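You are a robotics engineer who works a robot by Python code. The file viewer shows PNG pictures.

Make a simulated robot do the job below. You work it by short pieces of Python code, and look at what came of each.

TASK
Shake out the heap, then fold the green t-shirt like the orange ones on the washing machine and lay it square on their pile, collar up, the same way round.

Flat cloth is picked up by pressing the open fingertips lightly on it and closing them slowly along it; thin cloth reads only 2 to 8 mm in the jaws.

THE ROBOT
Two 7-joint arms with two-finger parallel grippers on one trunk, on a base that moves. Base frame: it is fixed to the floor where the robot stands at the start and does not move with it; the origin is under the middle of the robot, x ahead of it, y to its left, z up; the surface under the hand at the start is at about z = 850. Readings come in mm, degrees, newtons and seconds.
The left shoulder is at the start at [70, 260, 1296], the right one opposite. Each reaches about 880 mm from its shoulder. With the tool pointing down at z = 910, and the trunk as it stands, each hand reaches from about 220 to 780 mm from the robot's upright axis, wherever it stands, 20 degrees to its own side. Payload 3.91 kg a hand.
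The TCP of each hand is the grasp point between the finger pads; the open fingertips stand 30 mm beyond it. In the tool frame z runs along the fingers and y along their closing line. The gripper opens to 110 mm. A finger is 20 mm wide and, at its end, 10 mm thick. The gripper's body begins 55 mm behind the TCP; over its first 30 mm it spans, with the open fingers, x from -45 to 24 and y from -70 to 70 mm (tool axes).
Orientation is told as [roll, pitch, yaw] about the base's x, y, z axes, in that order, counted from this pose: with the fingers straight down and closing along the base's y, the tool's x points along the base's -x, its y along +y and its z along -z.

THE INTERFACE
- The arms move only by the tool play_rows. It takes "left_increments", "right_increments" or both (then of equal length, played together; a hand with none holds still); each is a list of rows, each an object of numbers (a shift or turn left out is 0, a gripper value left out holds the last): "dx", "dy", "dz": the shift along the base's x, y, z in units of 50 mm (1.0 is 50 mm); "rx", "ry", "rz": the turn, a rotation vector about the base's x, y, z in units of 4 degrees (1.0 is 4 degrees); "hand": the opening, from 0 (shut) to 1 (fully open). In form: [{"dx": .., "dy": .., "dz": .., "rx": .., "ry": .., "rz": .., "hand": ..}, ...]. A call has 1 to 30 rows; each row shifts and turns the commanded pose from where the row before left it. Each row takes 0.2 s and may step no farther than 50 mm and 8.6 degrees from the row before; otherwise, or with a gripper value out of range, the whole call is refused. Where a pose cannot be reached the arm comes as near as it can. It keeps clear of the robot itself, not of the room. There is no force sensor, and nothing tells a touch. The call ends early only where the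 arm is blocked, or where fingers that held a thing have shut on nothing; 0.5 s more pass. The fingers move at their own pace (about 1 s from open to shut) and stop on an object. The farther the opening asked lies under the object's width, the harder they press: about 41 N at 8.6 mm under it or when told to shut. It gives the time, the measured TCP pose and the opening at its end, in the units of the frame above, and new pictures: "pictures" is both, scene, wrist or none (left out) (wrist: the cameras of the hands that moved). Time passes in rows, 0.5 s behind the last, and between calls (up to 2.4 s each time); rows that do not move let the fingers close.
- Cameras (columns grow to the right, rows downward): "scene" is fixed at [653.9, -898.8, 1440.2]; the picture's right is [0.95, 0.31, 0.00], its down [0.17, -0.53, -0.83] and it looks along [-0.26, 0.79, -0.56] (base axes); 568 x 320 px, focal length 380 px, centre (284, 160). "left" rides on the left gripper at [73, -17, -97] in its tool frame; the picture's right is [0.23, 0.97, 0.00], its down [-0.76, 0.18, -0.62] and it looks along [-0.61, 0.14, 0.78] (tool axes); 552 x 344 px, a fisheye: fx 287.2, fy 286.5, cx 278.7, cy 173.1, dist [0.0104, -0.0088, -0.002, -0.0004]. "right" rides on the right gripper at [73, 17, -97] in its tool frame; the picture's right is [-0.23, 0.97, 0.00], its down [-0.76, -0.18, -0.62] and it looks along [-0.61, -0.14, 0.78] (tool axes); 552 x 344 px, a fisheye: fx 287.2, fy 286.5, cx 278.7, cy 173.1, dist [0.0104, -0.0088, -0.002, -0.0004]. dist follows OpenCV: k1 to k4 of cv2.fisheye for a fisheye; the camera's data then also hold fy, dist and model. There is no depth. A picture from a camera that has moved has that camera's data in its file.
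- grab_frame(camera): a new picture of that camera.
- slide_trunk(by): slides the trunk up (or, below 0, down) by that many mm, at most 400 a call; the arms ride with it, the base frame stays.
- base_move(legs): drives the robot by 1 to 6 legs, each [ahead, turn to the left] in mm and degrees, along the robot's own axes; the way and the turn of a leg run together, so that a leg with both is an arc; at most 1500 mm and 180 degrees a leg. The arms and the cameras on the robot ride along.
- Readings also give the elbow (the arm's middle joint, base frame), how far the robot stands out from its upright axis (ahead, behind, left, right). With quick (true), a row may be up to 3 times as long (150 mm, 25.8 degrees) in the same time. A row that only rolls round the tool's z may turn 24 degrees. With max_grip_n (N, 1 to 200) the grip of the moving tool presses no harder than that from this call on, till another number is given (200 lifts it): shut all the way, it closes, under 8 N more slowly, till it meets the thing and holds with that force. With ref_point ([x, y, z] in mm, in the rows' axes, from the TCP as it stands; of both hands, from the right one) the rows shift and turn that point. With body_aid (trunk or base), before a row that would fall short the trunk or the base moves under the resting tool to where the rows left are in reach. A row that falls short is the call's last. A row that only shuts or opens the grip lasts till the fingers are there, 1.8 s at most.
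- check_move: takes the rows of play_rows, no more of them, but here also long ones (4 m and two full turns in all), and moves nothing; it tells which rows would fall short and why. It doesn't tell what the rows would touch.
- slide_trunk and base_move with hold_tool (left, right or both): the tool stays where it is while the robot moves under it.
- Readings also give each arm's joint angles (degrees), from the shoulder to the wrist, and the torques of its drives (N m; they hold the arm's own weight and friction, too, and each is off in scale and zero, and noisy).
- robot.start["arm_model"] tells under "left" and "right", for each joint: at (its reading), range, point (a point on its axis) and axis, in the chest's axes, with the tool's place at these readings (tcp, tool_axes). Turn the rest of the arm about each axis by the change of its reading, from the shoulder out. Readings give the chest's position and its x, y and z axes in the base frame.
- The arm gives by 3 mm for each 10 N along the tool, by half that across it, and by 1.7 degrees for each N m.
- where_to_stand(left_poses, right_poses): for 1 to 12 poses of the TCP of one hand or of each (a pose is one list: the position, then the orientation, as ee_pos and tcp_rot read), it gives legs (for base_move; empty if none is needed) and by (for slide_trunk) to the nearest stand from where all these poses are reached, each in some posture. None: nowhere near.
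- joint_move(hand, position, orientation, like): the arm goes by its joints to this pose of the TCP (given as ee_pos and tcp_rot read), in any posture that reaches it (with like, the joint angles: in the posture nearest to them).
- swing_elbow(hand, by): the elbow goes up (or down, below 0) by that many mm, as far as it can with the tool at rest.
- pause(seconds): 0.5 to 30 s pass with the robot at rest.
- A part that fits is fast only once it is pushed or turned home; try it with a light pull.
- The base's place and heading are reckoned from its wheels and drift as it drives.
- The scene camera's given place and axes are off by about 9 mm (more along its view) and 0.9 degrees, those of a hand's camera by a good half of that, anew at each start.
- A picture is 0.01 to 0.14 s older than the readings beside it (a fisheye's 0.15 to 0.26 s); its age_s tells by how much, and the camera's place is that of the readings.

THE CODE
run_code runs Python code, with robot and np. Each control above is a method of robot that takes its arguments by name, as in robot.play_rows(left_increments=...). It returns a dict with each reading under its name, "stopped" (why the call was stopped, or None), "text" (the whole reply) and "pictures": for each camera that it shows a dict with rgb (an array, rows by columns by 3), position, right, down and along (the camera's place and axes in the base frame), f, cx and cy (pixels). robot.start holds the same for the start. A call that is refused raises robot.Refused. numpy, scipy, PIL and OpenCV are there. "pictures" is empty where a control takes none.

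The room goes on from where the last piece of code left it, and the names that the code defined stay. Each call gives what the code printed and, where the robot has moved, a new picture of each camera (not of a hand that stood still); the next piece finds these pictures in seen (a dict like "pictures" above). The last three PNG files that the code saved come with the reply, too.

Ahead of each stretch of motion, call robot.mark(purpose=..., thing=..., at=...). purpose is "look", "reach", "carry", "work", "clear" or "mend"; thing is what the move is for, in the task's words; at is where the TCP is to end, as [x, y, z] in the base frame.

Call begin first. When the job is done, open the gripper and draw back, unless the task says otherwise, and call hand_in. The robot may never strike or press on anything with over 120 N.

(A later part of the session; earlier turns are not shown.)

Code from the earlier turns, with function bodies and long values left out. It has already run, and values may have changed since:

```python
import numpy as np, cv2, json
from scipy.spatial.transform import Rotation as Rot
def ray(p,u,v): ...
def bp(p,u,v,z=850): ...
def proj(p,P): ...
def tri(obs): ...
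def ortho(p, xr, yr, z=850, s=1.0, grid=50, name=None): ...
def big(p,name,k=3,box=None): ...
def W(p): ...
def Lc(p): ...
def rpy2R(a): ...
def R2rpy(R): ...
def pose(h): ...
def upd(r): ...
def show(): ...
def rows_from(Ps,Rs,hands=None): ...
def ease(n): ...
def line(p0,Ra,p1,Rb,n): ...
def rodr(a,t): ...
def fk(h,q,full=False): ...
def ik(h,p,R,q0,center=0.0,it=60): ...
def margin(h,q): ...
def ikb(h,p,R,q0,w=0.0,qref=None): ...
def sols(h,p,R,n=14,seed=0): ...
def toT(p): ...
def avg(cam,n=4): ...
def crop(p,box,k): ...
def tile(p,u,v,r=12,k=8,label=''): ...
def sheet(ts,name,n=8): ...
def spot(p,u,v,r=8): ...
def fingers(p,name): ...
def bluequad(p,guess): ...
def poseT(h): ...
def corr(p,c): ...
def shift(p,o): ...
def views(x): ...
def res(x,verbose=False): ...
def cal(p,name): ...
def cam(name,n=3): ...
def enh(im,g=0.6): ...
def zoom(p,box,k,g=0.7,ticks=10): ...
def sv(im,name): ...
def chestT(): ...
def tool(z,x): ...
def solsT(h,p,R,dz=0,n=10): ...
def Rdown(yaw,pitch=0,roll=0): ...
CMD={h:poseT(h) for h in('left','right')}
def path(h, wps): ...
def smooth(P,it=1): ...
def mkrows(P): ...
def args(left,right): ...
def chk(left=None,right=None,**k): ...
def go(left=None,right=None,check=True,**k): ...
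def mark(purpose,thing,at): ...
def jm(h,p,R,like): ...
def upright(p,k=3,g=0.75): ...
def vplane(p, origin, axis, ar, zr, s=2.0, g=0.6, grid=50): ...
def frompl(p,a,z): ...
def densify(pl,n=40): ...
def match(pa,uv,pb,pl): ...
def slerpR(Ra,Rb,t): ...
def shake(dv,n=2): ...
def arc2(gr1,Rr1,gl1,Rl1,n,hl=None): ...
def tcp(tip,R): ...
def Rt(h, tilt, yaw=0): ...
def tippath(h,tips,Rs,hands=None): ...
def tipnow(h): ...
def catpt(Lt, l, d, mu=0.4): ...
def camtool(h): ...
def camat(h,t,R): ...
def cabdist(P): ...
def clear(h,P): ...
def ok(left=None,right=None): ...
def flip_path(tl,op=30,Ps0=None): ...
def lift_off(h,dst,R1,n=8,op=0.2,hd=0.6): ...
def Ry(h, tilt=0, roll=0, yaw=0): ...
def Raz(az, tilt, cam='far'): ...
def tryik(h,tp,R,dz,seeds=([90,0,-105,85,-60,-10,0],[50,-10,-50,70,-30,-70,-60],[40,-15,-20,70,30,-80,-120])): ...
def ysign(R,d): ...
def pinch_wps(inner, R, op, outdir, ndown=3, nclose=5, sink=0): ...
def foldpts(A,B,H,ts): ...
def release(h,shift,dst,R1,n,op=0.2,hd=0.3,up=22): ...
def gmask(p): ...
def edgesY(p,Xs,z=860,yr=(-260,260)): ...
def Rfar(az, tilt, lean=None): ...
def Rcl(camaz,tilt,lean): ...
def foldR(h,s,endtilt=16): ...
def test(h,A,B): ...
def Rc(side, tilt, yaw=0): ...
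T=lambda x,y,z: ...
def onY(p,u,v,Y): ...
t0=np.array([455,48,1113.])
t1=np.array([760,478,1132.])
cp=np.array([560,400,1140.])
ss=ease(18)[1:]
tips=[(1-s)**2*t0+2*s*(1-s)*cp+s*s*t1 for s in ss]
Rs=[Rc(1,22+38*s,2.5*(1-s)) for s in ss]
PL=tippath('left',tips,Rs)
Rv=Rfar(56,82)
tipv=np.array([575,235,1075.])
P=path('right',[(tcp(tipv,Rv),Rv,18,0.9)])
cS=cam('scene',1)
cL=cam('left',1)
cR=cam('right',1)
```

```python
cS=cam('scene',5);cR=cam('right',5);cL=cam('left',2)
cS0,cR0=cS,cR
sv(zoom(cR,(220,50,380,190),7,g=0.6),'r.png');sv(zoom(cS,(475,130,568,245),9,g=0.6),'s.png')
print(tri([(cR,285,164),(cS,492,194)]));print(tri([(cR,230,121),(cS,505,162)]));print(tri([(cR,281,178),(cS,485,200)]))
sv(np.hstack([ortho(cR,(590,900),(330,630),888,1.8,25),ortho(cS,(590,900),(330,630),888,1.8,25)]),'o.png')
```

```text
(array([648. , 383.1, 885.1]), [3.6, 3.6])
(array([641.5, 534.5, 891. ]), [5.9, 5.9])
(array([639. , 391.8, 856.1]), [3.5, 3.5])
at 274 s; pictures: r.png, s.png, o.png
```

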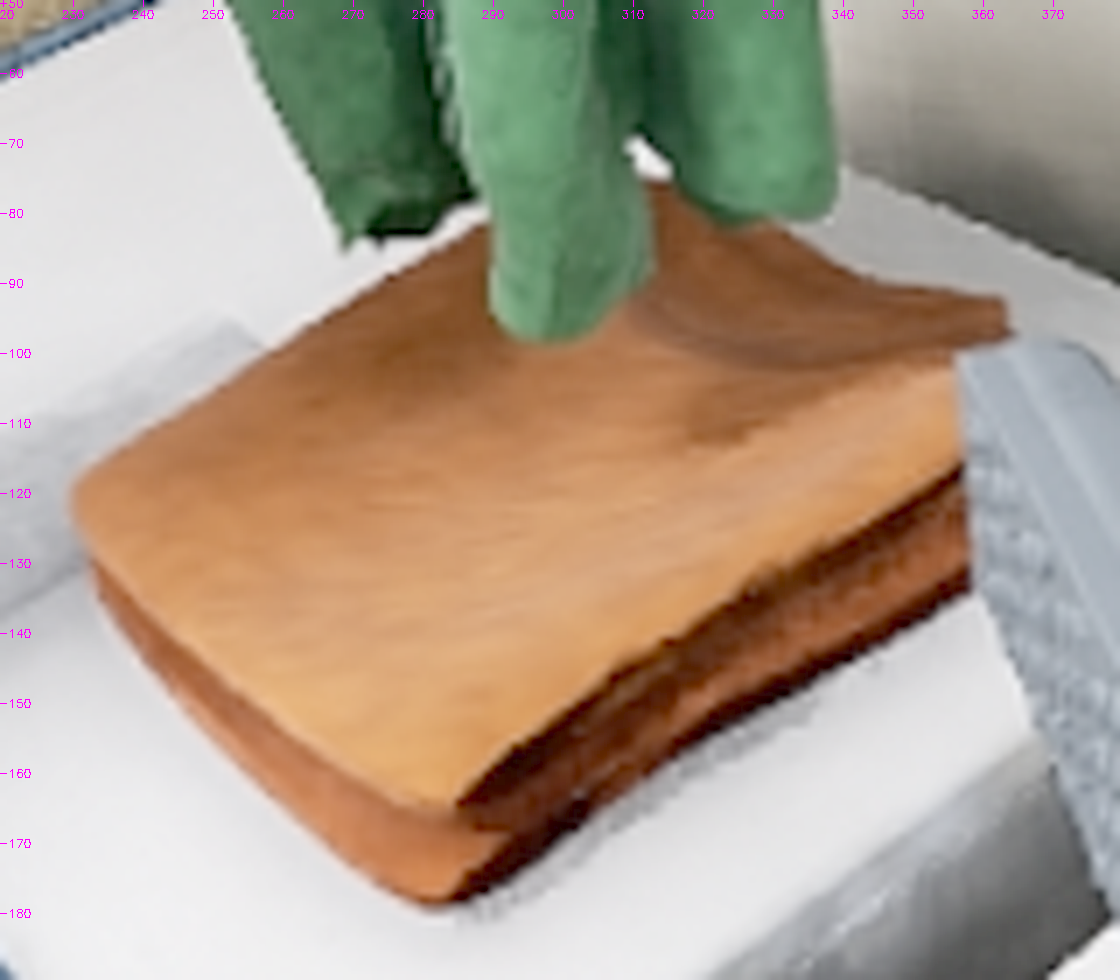

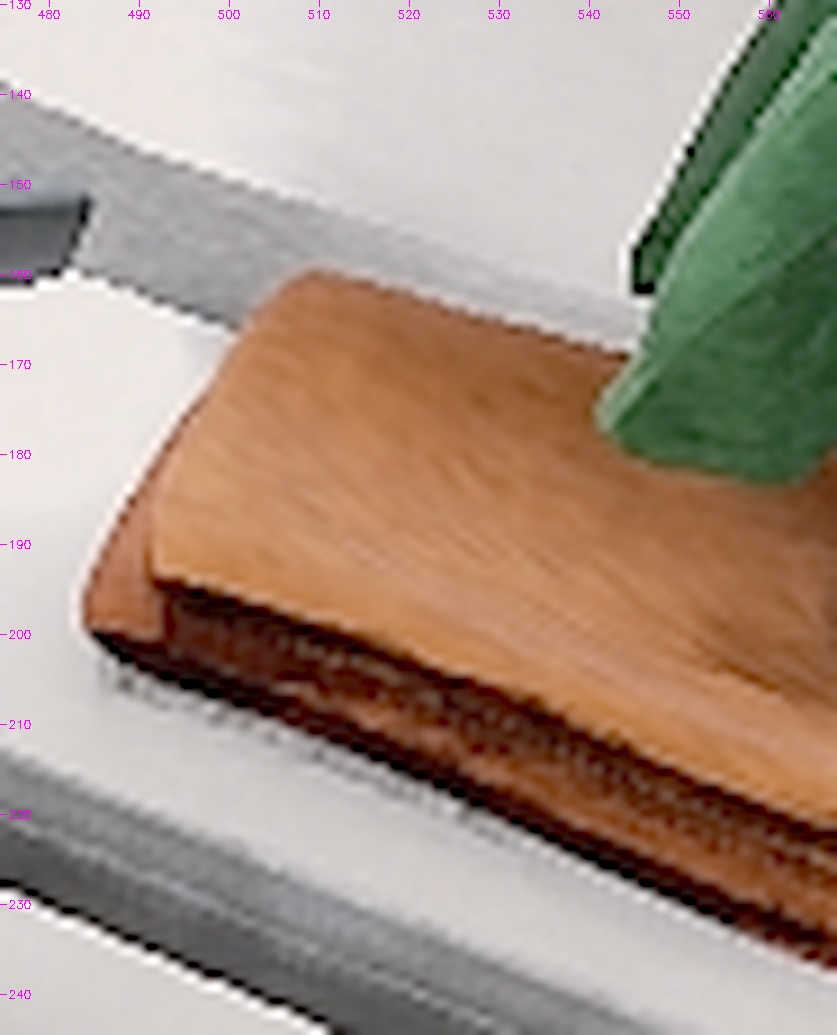

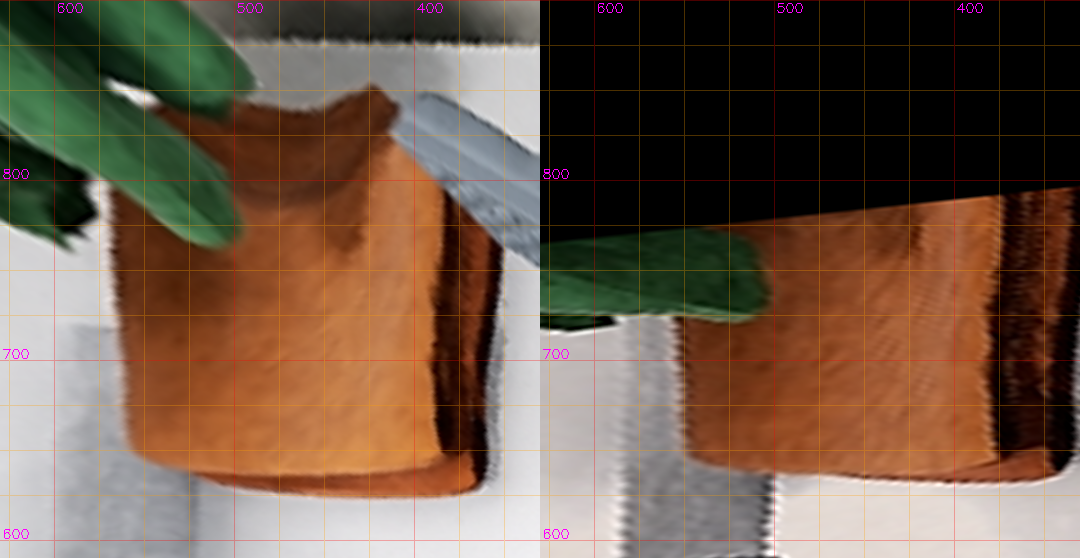

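```python
cL=cam('left',3)
sv(zoom(cL,(0,0,160,200),5,g=0.7),'l.png')
for z in (880,888,896):
    print(z,'L',[bp(cL,u,v,z).round(0)[:2] for u,v in [(2,145),(30,129),(68,113)]])
    print(z,'R',[bp(cR,u,v,z).round(0)[:2] for u,v in [(285,164),(310,144),(330,132),(356,116)]],[bp(cR,u,v,z).round(0)[:2] for u,v in [(232,117),(258,99),(285,83)]])
    print(z,'S',[bp(cS,u,v,z).round(0)[:2] for u,v in [(492,194),(520,202),(545,213),(567,221)]],[bp(cS,u,v,z).round(0)[:2] for u,v in [(510,159.5),(543,168.5)]])
for z in (856,862):
    print(z,'L',[bp(cL,u,v,z).round(0)[:2] for u,v in [(2,145),(30,129),(68,113)]])
    print(z,'Rlow',[bp(cR,u,v,z).round(0)[:2] for u,v in [(283,177),(318,152),(357,130)]])
print('hem corners',tri([(cR,269,85),(cS,546,162)]),tri([(cR,295,98),(cS,544,180)]))
# gripper check: project the left tip/body in the other cameras
print(cR['position'].round(),cL['position'].round())
```

```text
880 L [array([665., 381.]), array([702., 382.]), array([751., 380.])]
880 R [array([653., 392.]), array([705., 397.]), array([744., 394.]), array([800., 391.])] [array([658., 570.]), array([724., 579.]), array([794., 582.])]
880 S [array([646., 385.]), array([702., 393.]), array([752., 387.]), array([793., 387.])] [array([647., 562.]), array([722., 569.])]
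888 L [array([665., 385.]), array([700., 386.]), array([749., 385.])]
888 R [array([650., 385.]), array([700., 389.]), array([738., 387.]), array([792., 384.])] [array([655., 558.]), array([719., 566.]), array([787., 569.])]
888 S [array([646., 373.]), array([702., 382.]), array([751., 375.]), array([791., 375.])] [array([648., 548.]), array([721., 555.])]
896 L [array([664., 389.]), array([699., 391.]), array([746., 389.])]
896 R [array([646., 377.]), array([695., 382.]), array([732., 379.]), array([785., 376.])] [array([651., 545.]), array([713., 554.]), array([779., 556.])]
896 S [array([647., 361.]), array([702., 370.]), array([750., 363.]), array([790., 363.])] [array([648., 534.]), array([720., 540.])]
856 L [array([667., 368.]), array([707., 369.]), array([760., 367.])]
856 Rlow [array([645., 395.]), array([716., 396.]), array([795., 386.])]
862 L [array([667., 371.]), array([705., 372.]), array([758., 371.])]
862 Rlow [array([643., 390.]), array([712., 391.]), array([790., 381.])]
hem corners (array([719. , 503.9, 937.5]), [2.6, 2.6]) (array([728.5, 448.6, 925. ]), [4.4, 4.4])
[ 529.  122. 1166.] [ 645.  539. 1175.]
at 274 s; pictures: l.png
```

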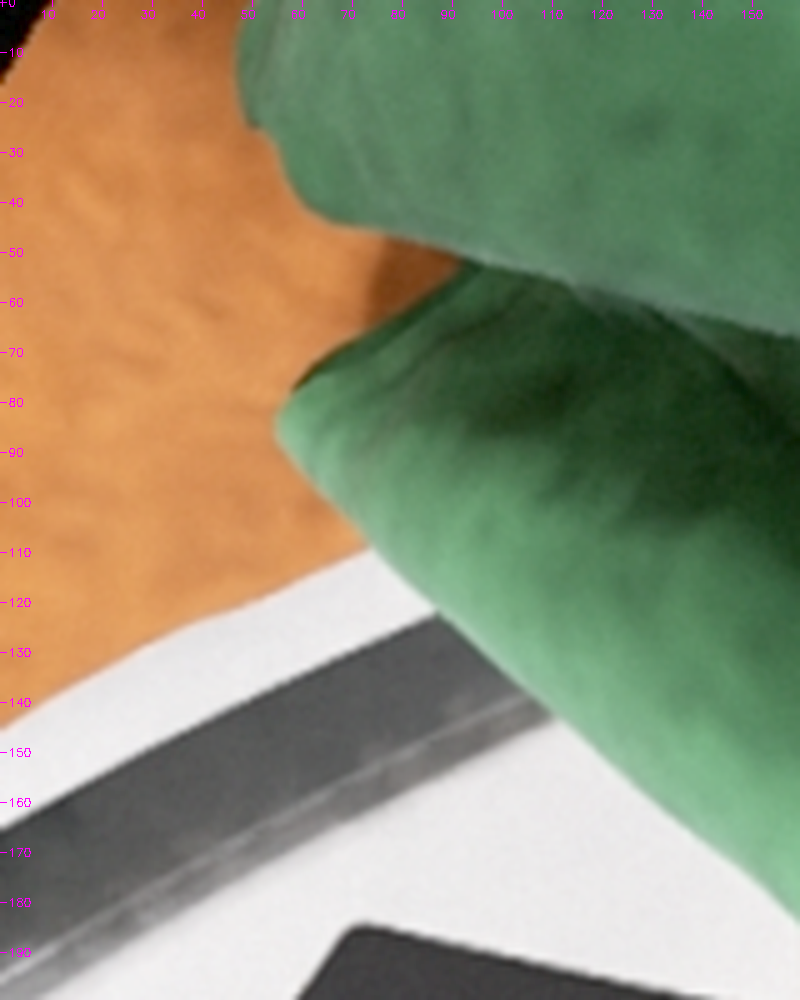

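```python
N=23
Pr=([CMD['right'][0]],[CMD['right'][1]],[None])
tv=CMD['right'][0]+Rv[:,2]*30;te=np.array([490,-215,985.])
for i in range(1,N+1):
    s=i/N;u=1-(1-min(1,i/17))**2*(1+2*min(1,i/17)) if False else (lambda a:a*a*(3-2*a))(min(1,i/16))
    R=Rfar(56-146*s,82+(15-82)*min(1,s*1.15),56-56*min(1,s*1.3))
    Pr[0].append(tcp(tv+(te-tv)*u,R));Pr[1].append(R);Pr[2].append(0.9-0.5*s)
print(max(np.degrees(Rot.from_matrix(b@a.T).magnitude()) for a,b in zip(Pr[1],Pr[1][1:])),max(np.linalg.norm(np.diff(Pr[0],axis=0),axis=1)))
t0=np.array([760,478,1132.]);t1=np.array([838,14,1082.])
ss=np.r_[np.zeros(4),ease(19)[1:]]
tips=[t0+(t1-t0)*np.array([s,s,s**3]) for s in ss];Rs=[Rc(1,60+8*s,0) for s in ss]
PL=tippath('left',tips,Rs)
print(clear('left',PL).min(),clear('right',Pr).min())
chk(PL,Pr)
for tp,t in [((838,14,1082),68),((700,14,990),58),((620,14,905),48),((470,14,880),30),((470,14,880),40)]: print(tp,t,tryik('left',np.array(tp,float),Rc(1,t),0))
```

```text
7.176762068460577 41.62261893284224
72.0 211.0
CHECK: every row is in reach
(838, 14, 1082) 68 [ 74.  -2. -76.  54. -11. -55.  -6.] e=0.0 m=21 elb=[ 424.  242. 1176.]
(700, 14, 990) 58 [ 63.   6. -73.  84. -31. -76.  12.] e=0.0 m=29 elb=[ 399.  294. 1107.]
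(620, 14, 905) 48 [ 48.   7. -67.  91. -28. -83.   3.] e=0.0 m=30 elb=[ 346.  297. 1025.]
(470, 14, 880) 30 [  93.  -12. -123.  107.  -72.  -33.  120.] e=0.0 m=11 elb=[ 425.  177. 1273.]
(470, 14, 880) 40 [  36.    9.  -75.  113.   -5. -102.  -12.] e=0.0 m=13 elb=[286. 312. 970.]
at 274 s; pictures: scene
```

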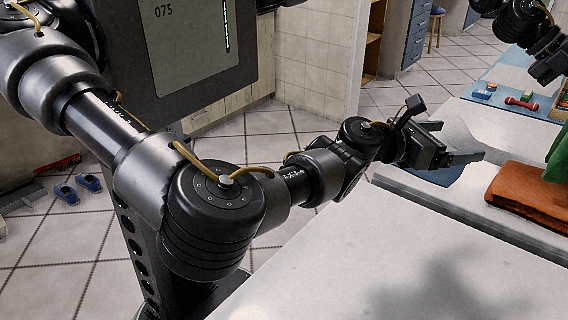

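```python
t1=np.array([838,55,1085.])
tips=[t0+(t1-t0)*np.array([s,s,s**3]) for s in ss];Rs=[Rc(1,60+4*s,0) for s in ss]
PL=tippath('left',tips,Rs)
# right hand ends a little farther left, to see the packet
Pr=([CMD['right'][0]],[CMD['right'][1]],[None]);te=np.array([490,-165,985.])
for i in range(1,N+1):
    s=i/N;u=(lambda a:a*a*(3-2*a))(min(1,i/16))
    R=Rfar(56-146*s,82+(15-82)*min(1,s*1.15),56-56*min(1,s*1.3))
    Pr[0].append(tcp(tv+(te-tv)*u,R));Pr[1].append(R);Pr[2].append(0.9-0.5*s)
print(clear('left',PL).min(),clear('right',Pr).min())
mark('mend','folded green t-shirt, narrowed by hanging from one hand',list(tcp(t1,Rs[-1])))
r=go(left=PL,right=Pr)
show()
```

```text
64.0 186.0
left at [ 811.9   53.8 1096.6] err [ 0.9 -1.2 -1.6] rot 0.4 gap 5.4 q [  95.   -2. -113.   55.  -36.  -36.   49.]
right at [ 479.9 -166.1 1014.3] err [-2.3 -1.1  0.3] rot 0.1 gap 43.9 q [ 108.   26. -117.  125.  -68.  -12.   98.]
left T [ 811.9   53.8 1096.6] rpyT [ 63.7  -0.2 -90. ] gap 5.4 q [94.9, -2.0, -112.6, 54.6, -36.0, -35.6, 49.2] elbT [ 436.  241. 1292.]
right T [ 479.9 -166.1 1014.3] rpyT [-15.1  -0.1  90. ] gap 43.9 q [108.3, 26.0, -116.8, 125.0, -67.6, -11.7, 97.8] elbT [ 418. -379. 1369.]
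base [154.8, -244.8, -18.7] chest [154.9, -245.9, 1271.3] t 278.6
at 279 s; pictures: scene, right, left
```

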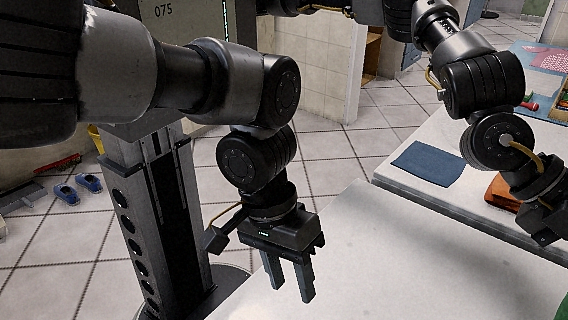

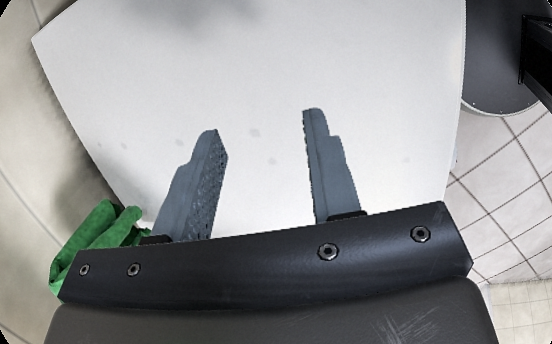

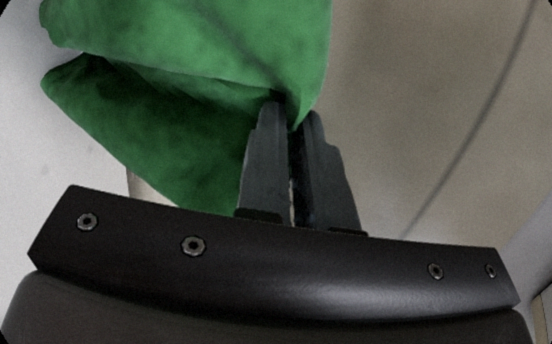

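```python
pts=[(835,55,1077,64),(826,55,1064,63),(807,55,1056,61),(780,55,1052,58),(748,55,1046,55),(715,55,1031,51),(685,55,1007,47),(655,55,974,43),(628,55,940,39),(600,55,912,36),(572,55,896,33),(548,55,890,31),(532,55,887,30),(526,55,886,30)]
PL=tippath('left',[np.array(p[:3],float) for p in pts],[Rc(1,p[3],0) for p in pts])
print(clear('left',PL).min())
mark('mend','folded green t-shirt, laid out flat on the work top',list(PL[0][-1]))
r=go(left=PL)
show()
cS=cam('scene',3);cL=cam('left',3);cR=cam('right',3)
sv(zoom(cS,(350,190,568,320),4),'s.png');sv(zoom(cR,(30,130,330,300),3),'r.png')
```

```text
101.0
left at [511.6  53.1 910.8] err [ 0.6 -1.9 -1.2] rot 0.2 gap 5.4 q [  89.    0. -116.  102.  -71.  -35.  101.]
left T [511.6  53.1 910.8] rpyT [ 29.9   0.  -90.2] gap 5.4 q [89.3, 0.2, -115.5, 102.3, -70.6, -35.4, 100.9] elbT [ 436.  257. 1252.]
right T [ 479.6 -166.8 1014.2] rpyT [-15.1  -0.1  90.1] gap 43.9 q [108.5, 26.0, -116.7, 125.0, -67.7, -11.5, 97.8] elbT [ 417. -379. 1369.]
base [154.8, -244.8, -18.7] chest [154.5, -246.6, 1270.4] t 282.6
at 283 s; pictures: scene, left, s.png, r.png
```

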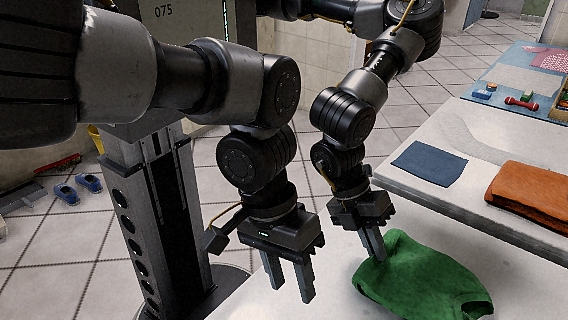

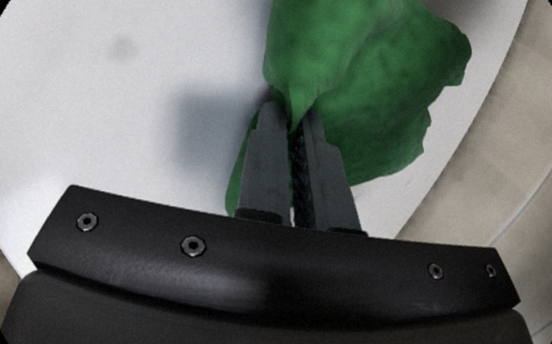

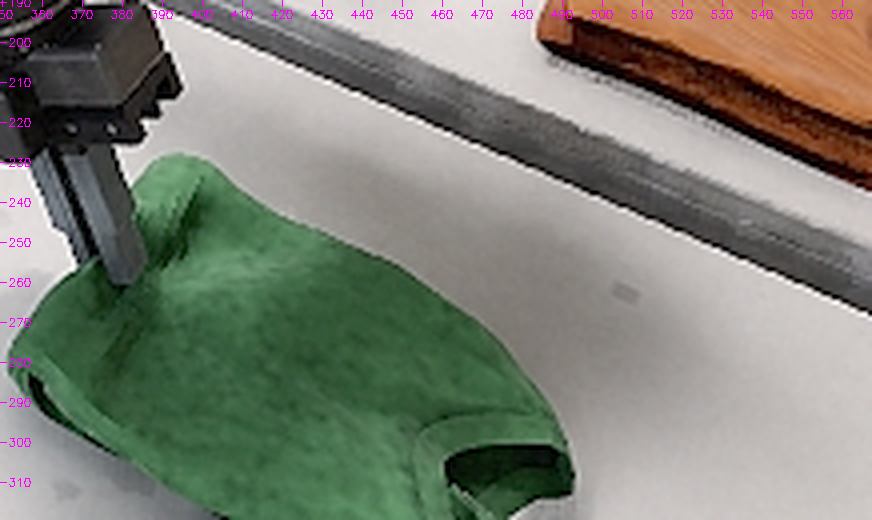

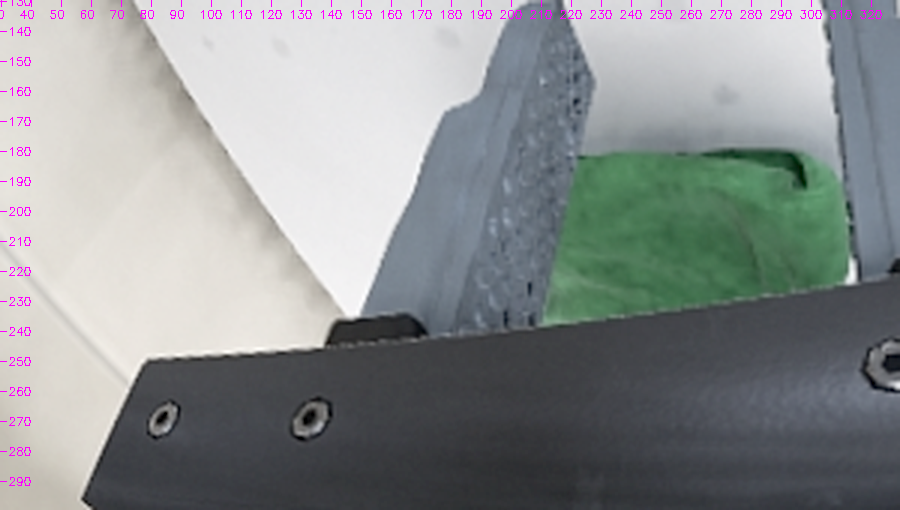

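```python
def three(z=875,xr=(480,780),yr=(-80,180),s=1.5):
    return np.hstack([enh(ortho(c,xr,yr,z,s,25),0.7) for c in (cS,cL,cR)])
sv(three(),'o.png');sv(zoom(cL,(220,0,520,230),3,g=0.55),'l.png');sv(zoom(cS,(345,220,505,320),6,g=0.55),'s.png')
```

```text
at 283 s; pictures: o.png, l.png, s.png
```

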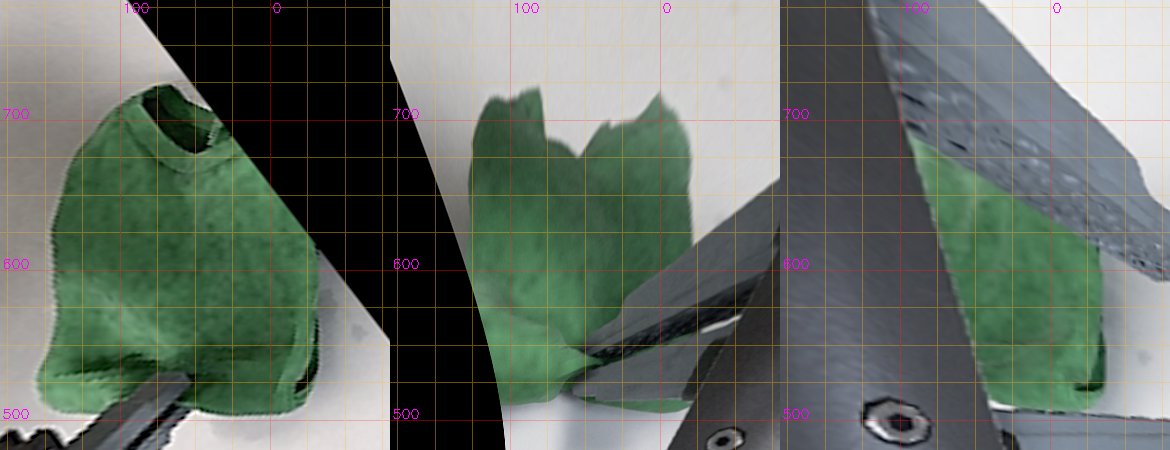

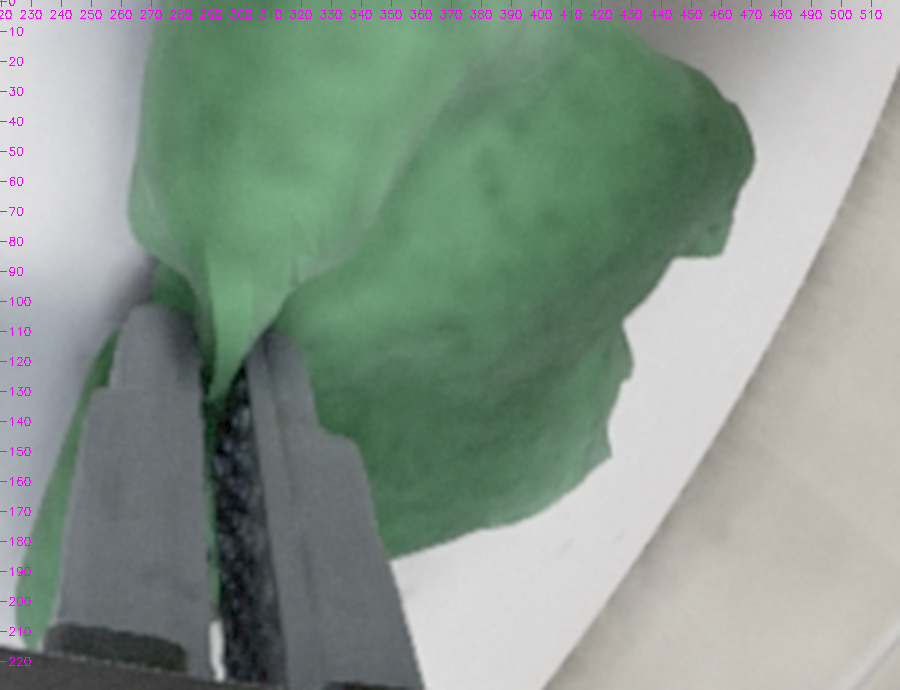

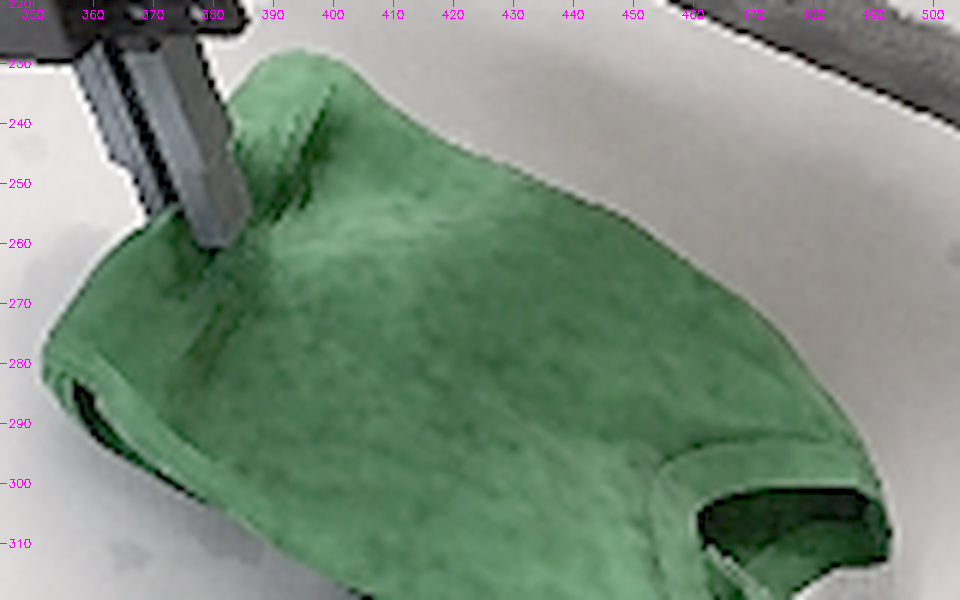

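```python
pts=[(518,55,885,29),(500,55,883,28),(478,55,881,26),(458,55,879,24),(448,55,878,23),(446,55,877,23)]
PL=tippath('left',[np.array(p[:3],float) for p in pts],[Rc(1,p[3],0) for p in pts])
r=go(left=PL)
cS=cam('scene',4);cL=cam('left',3);cR=cam('right',3)
sv(three(875,(400,700)),'o.png');sv(zoom(cL,(220,0,520,230),3,g=0.55),'l.png');sv(zoom(cS,(300,200,470,320),6,g=0.55),'s.png')
```

```text
left at [435.3  53.6 903.4] err [ 1.  -1.4 -1.2] rot 0.2 gap 5.4 q [  92.   -5. -122.  112.  -70.  -31.  116.]
at 285 s; pictures: scene, left, o.png, l.png, s.png
```

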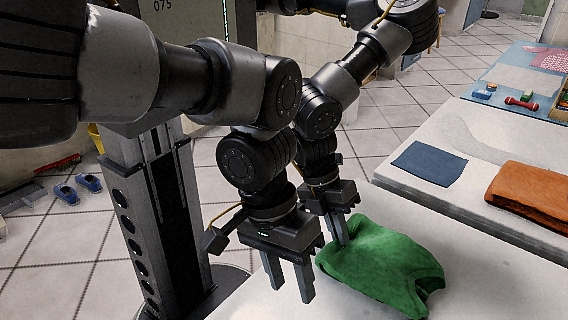

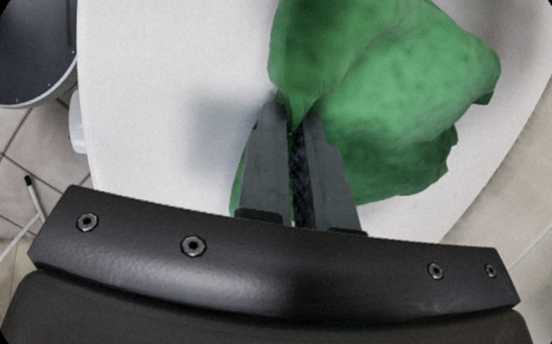

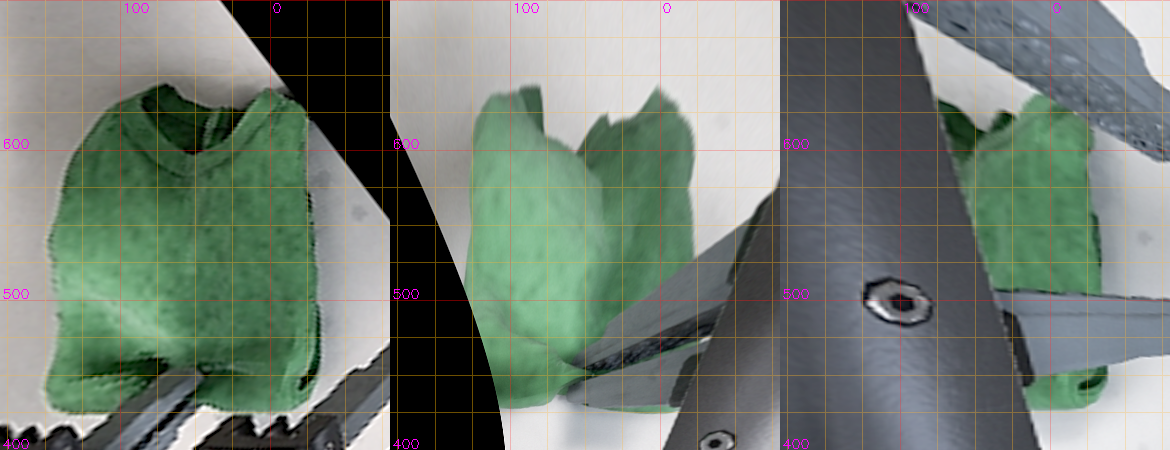

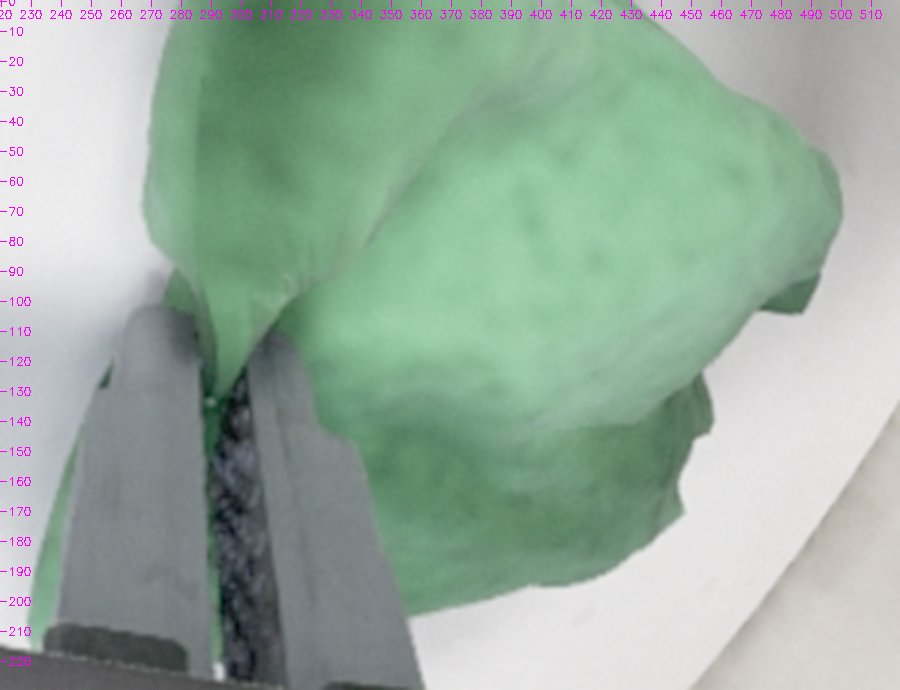

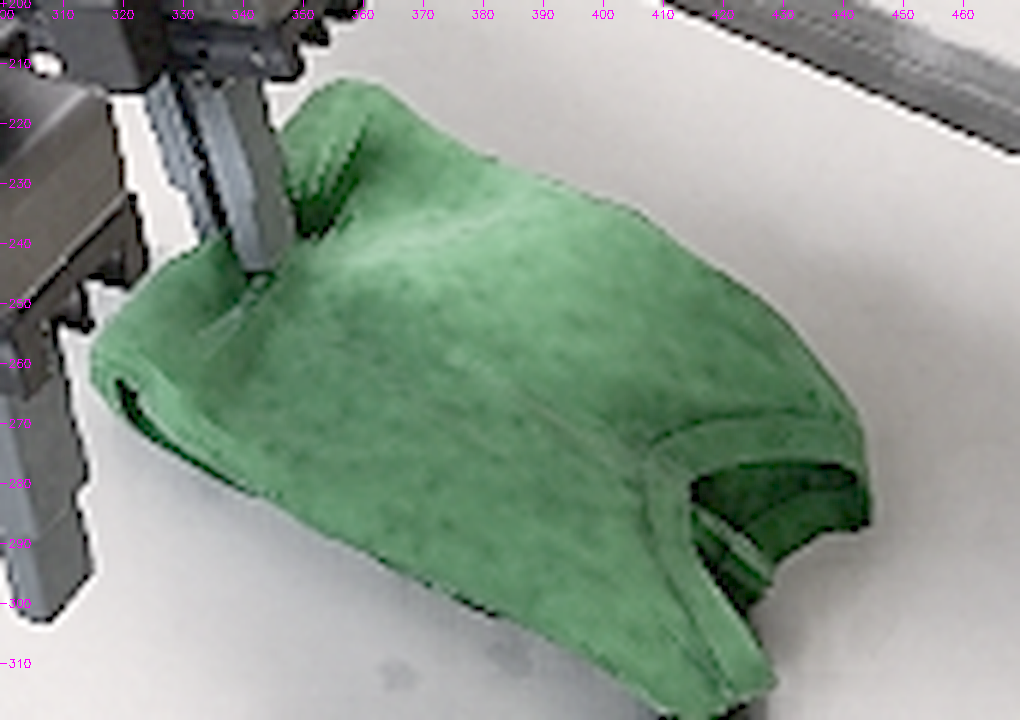

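```python
def Rg(h,tilt,roll=7,yaw=0):
    sg=1 if h=='left' else -1
    # closing along X, camera outside, top of the hand leaning outward by roll, then tilted forward
    return Rot.from_euler('z',yaw,degrees=True).as_matrix()@Rot.from_euler('y',-tilt,degrees=True).as_matrix()@Rot.from_euler('x',-sg*roll,degrees=True).as_matrix()@Rdown(180+90*sg)
RgL=Rg('left',17);RgR=Rg('right',17);print(RgL[:,2],RgR[:,2])
mark('reach','both ends of the fold of the green t-shirt',[430,117,955])
pl,Rl=CMD['left']
PL=path('left',[(None,None,1,0.2),(None,None,1),(pl+[-8,0,26],Rl,1),(tcp(np.array([436,75,925.]),RgL),RgL,2,0.3),(tcp(np.array([438,113,930.]),RgL),RgL,3,46/110)])
PR=path('right',[(tcp(np.array([438,-8,930.]),RgR),RgR,9,46/110)])
r=go(left=PL,right=PR)
cS=cam('scene',3);cL=cam('left',3);cR=cam('right',3)
sv(three(872,(380,680),s=1.6),'o.png')
```

```text
[ 0.3 -0.1 -0.9] [ 0.3  0.1 -0.9]
left at [430.4 115.8 957.6] err [ 1.1 -0.8 -0.9] rot 0.4 gap 46.4 q [  99.   14. -117.  126.  -62.  -24.  105.]
right at [426.2 -12.6 958.5] err [-3.1 -0.9  0. ] rot 0.2 gap 46.8 q [  99.    3. -114.  121.  -67.  -23.  116.]
at 287 s; pictures: scene, right, left, o.png
```

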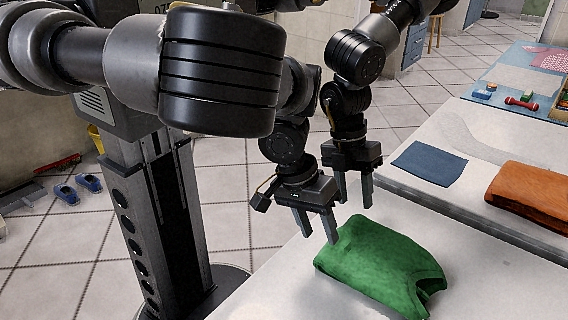

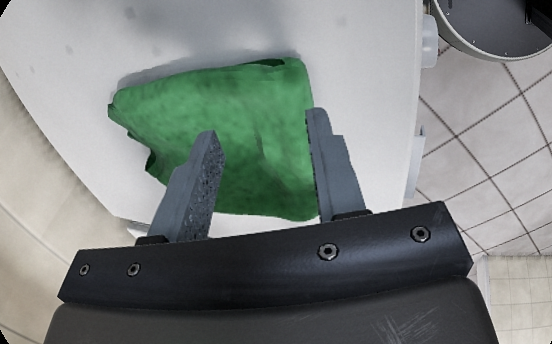

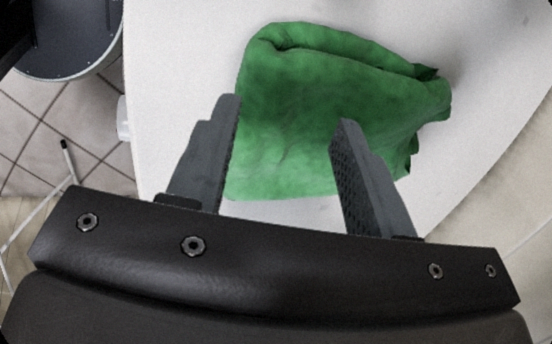

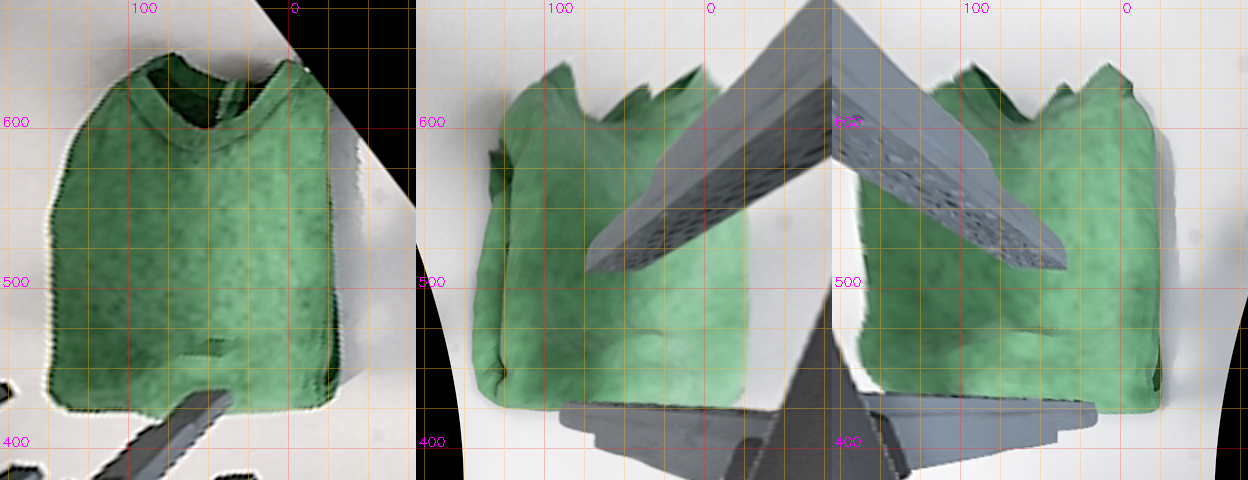

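```python
sv(zoom(cL,(215,5,465,210),4,g=0.55),'l.png');sv(zoom(cR,(95,40,335,230),4,g=0.55),'r.png');sv(zoom(cS,(300,200,470,320),6,g=0.55),'s.png')
print(tri([(cL,452,90),(cR,150,175),(cS,443,287)]),tri([(cL,406,174),(cR,108,105),(cS,427,313)]))
```

```text
(array([644.7, 104.4, 855.2]), [6.4, 11.3, 14.5]) (array([637.4,  -0.4, 869.8]), [0.7, 4.4, 4.5])
at 287 s; pictures: l.png, r.png, s.png
```

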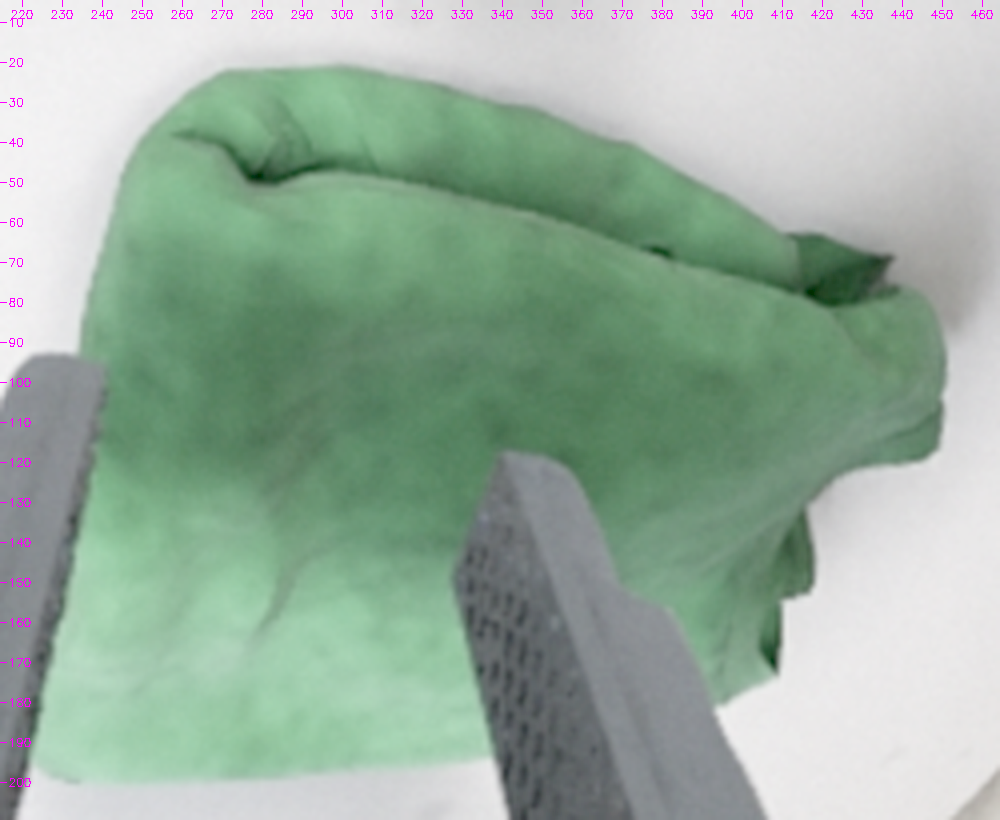

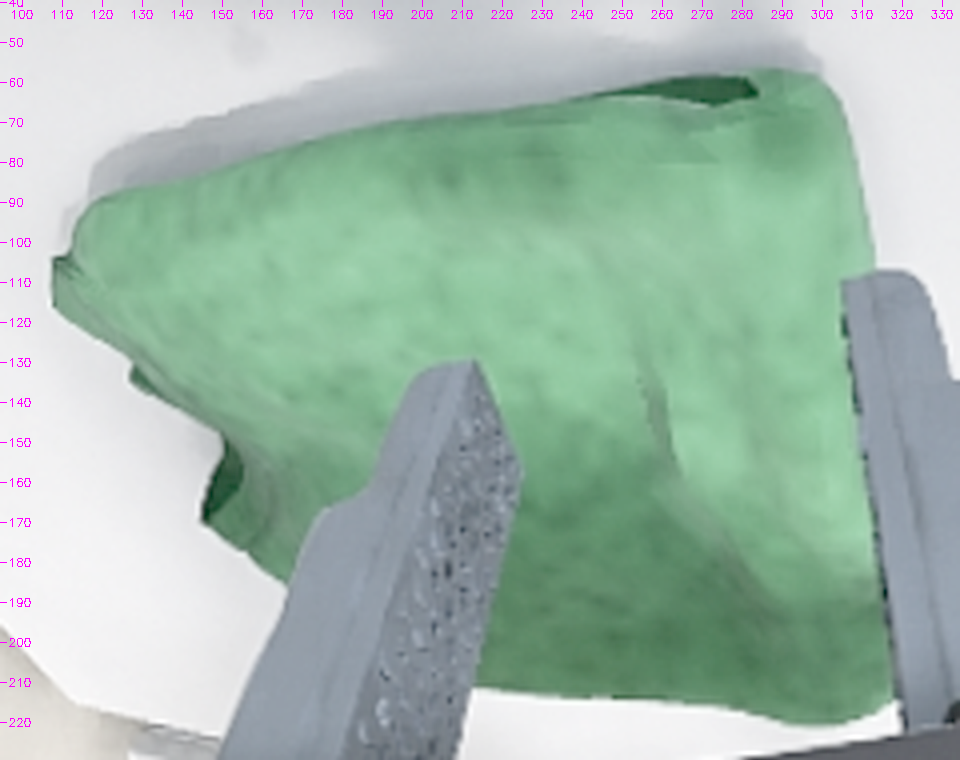

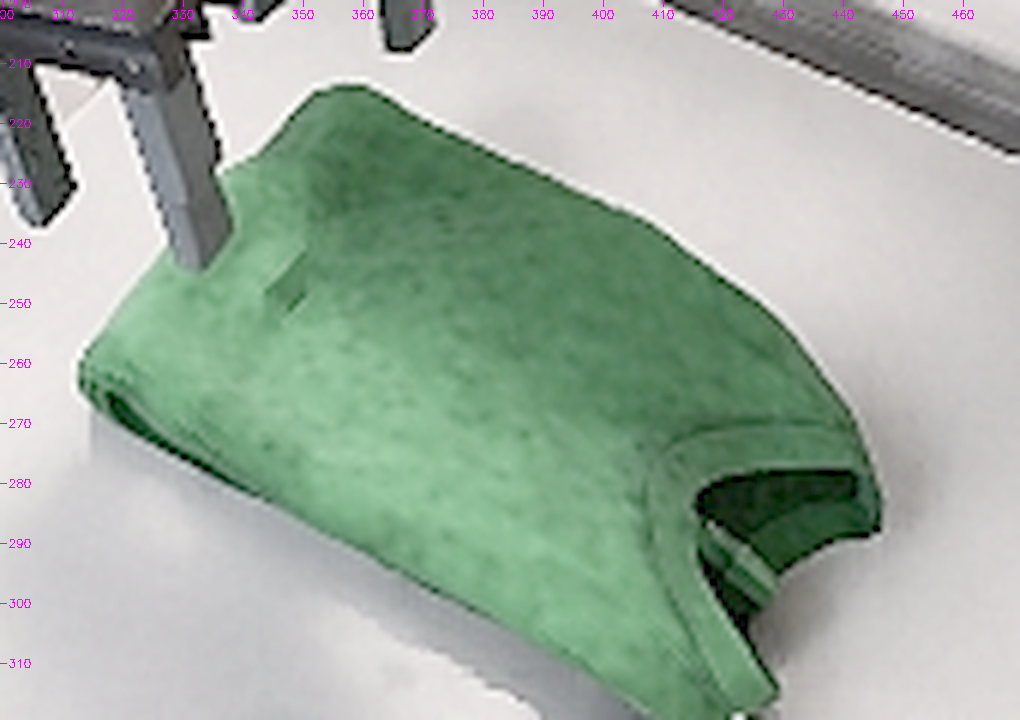

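```python
def gw(R,y,dx):
    T=lambda x,z:tcp(np.array([x+dx,y,z],float),R)
    return [(T(436,890),R,2),(T(436,863),R,2),(None,None,1),(T(442,857),R,5,0.06),(None,None,1,0.0)]
mark('reach','both ends of the fold of the green t-shirt',list(tcp(np.array([442,114,857.]),RgL)))
PL=path('left',gw(RgL,114,-1));PR=path('right',gw(RgR,-4,2))
r=go(left=PL,right=PR)
cS=cam('scene',2);cL=cam('left',2);cR=cam('right',2)
sv(zoom(cS,(290,200,460,320),5,g=0.55),'s.png')
```

```text
left at [431.6 115.8 887.8] err [-0.7 -1.9  2.3] rot 0.3 gap 8.6 q [  90.   14. -121.  119.  -57.  -32.   96.]
right at [431.7  -9.6 888.3] err [-3.6 -1.9  2.8] rot 0.4 gap 8.6 q [  90.    2. -120.  113.  -62.  -30.  108.]
at 295 s; pictures: scene, right, left, s.png
```

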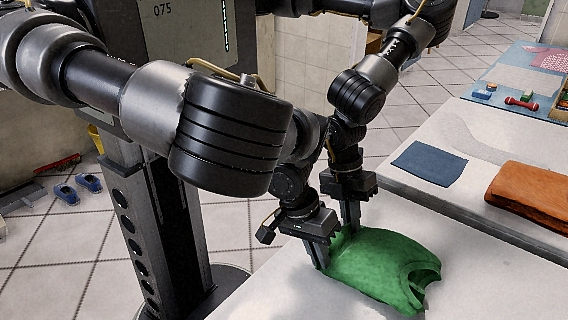

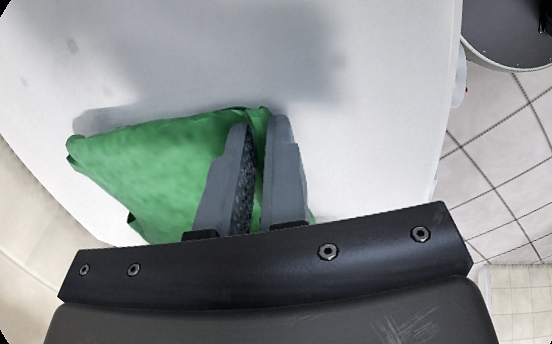

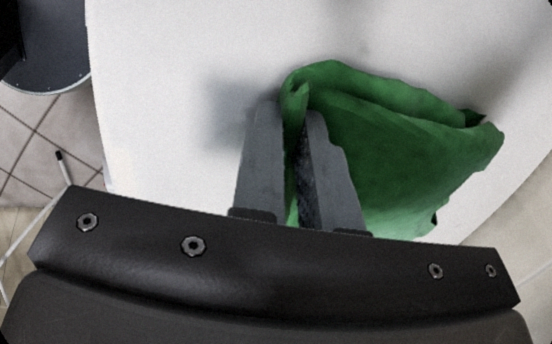

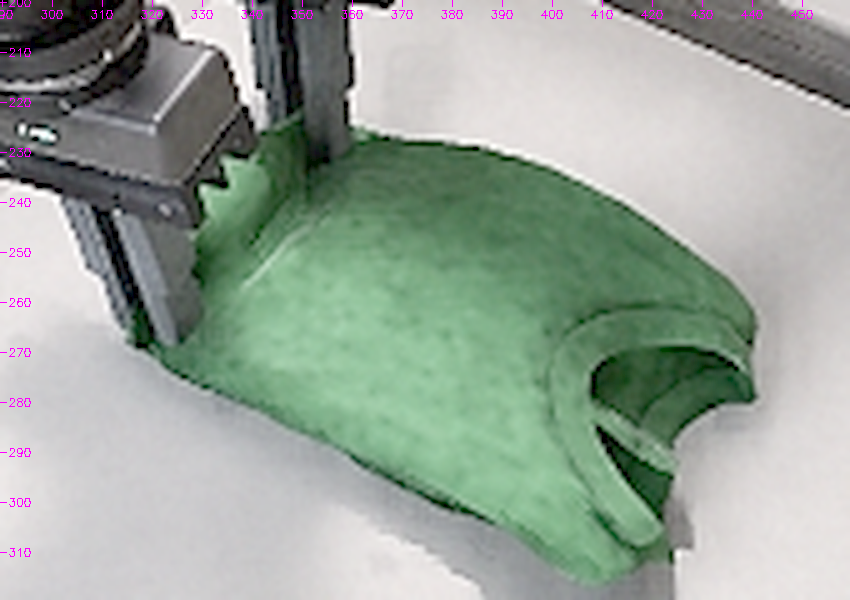

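```python
mark('carry','folded green t-shirt',[480,70,1150])
pts=[(443,55,867,17,59),(446,55,892,18,60),(454,55,927,19,61),(465,54,965,21,62),(478,52,1003,23,62),(490,47,1040,26,62),(498,39,1073,28,62),(503,29,1099,30,62),(505,19,1116,32,62),(505,13,1123,33,62),(505,11,1125,33,62)]
def both(pts,roll=7):
    PL=tippath('left',[np.array([p[0]-1,p[1]+p[4],p[2]],float) for p in pts],[Rg('left',p[3],roll) for p in pts])
    PR=tippath('right',[np.array([p[0]+2,p[1]-p[4],p[2]],float) for p in pts],[Rg('right',p[3],roll) for p in pts])
    return PL,PR
PL,PR=both(pts)
print(clear('left',PL).min(),clear('right',PR).min())
r=go(left=PL,right=PR)
show();print(r['text'][-900:])
cS=cam('scene',1);cL=cam('left',1);cR=cam('right',1)
sv(zoom(cS,(290,80,470,300),4,g=0.55),'s.png')
```

```text
129.0 167.0
left at [ 488.9   75.1 1149.2] err [ 1.2 -1.6 -0.8] rot 0.7 gap 7.2 q [ 122.   10. -106.  124.  -69.  -12.  110.]
right at [ 488.3  -56.2 1150.4] err [-2.5 -1.5  0.4] rot 0.2 gap 7.9 q [ 124.   13. -108.  129.  -69.  -13.  115.]
left T [ 488.9   75.1 1149.2] rpyT [ 32.5  -6.  -93.8] gap 7.2 q [122.5, 10.2, -106.3, 124.5, -68.7, -12.0, 110.3] elbT [ 379.  319. 1467.]
right T [ 488.3  -56.2 1150.4] rpyT [-33.2  -5.9  94. ] gap 7.9 q [124.5, 12.6, -108.5, 128.9, -69.1, -12.8, 115.0] elbT [ 391. -292. 1477.]
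base [154.8, -244.8, -18.7] chest [155.0, -246.2, 1271.9] t 297.5
356.5, 1149.2]
left_tcp_rot: [32.5, -6.0, -114.3]
left_finger_gap: 7.2
left_joint angles: [122.5, 10.2, -106.3, 124.5, -68.7, -12.0, 110.3]
left_joint torques: [18.57, 3.28, 9.23, -0.72, -0.47, -0.32, 0.0]
left_elbow: [622.0, -90.0, 1467.0]
right_ee_pos: [593.0, -479.2, 1150.4]
right_tcp_rot: [-33.2, -5.9, 73.5]
right_finger_gap: 7.9
right_joint angles: [124.5, 12.6, -108.5, 128.9, -69.1, -12.8, 115.0]
right_joint torques: [18.21, 0.24, 5.53, -3.55, -0.45, -0.47, -0.06]
right_elbow: [419.0, -666.0, 1477.0]
left joints allow a turn about the tool's z of: [280.0, -60.0]
right joints allow a turn about the tool's z of: [50.0, -280.0]
trunk travel left (down, up): [-782.0, 158.0]
robot x, y, heading: [154.8, -244.8, -18.7]
stands out: [520.0, 280.0, 370.0, 390.0]
chest position: [155.0, -246.2, 1271.9]
chest axes: [[0.9476, -0.3193, -0.0004], [0.3193, 0.9476, 0.0001], [0.0004, -0.0002, 1.0]]
at 299 s; pictures: scene, right, left, s.png
```

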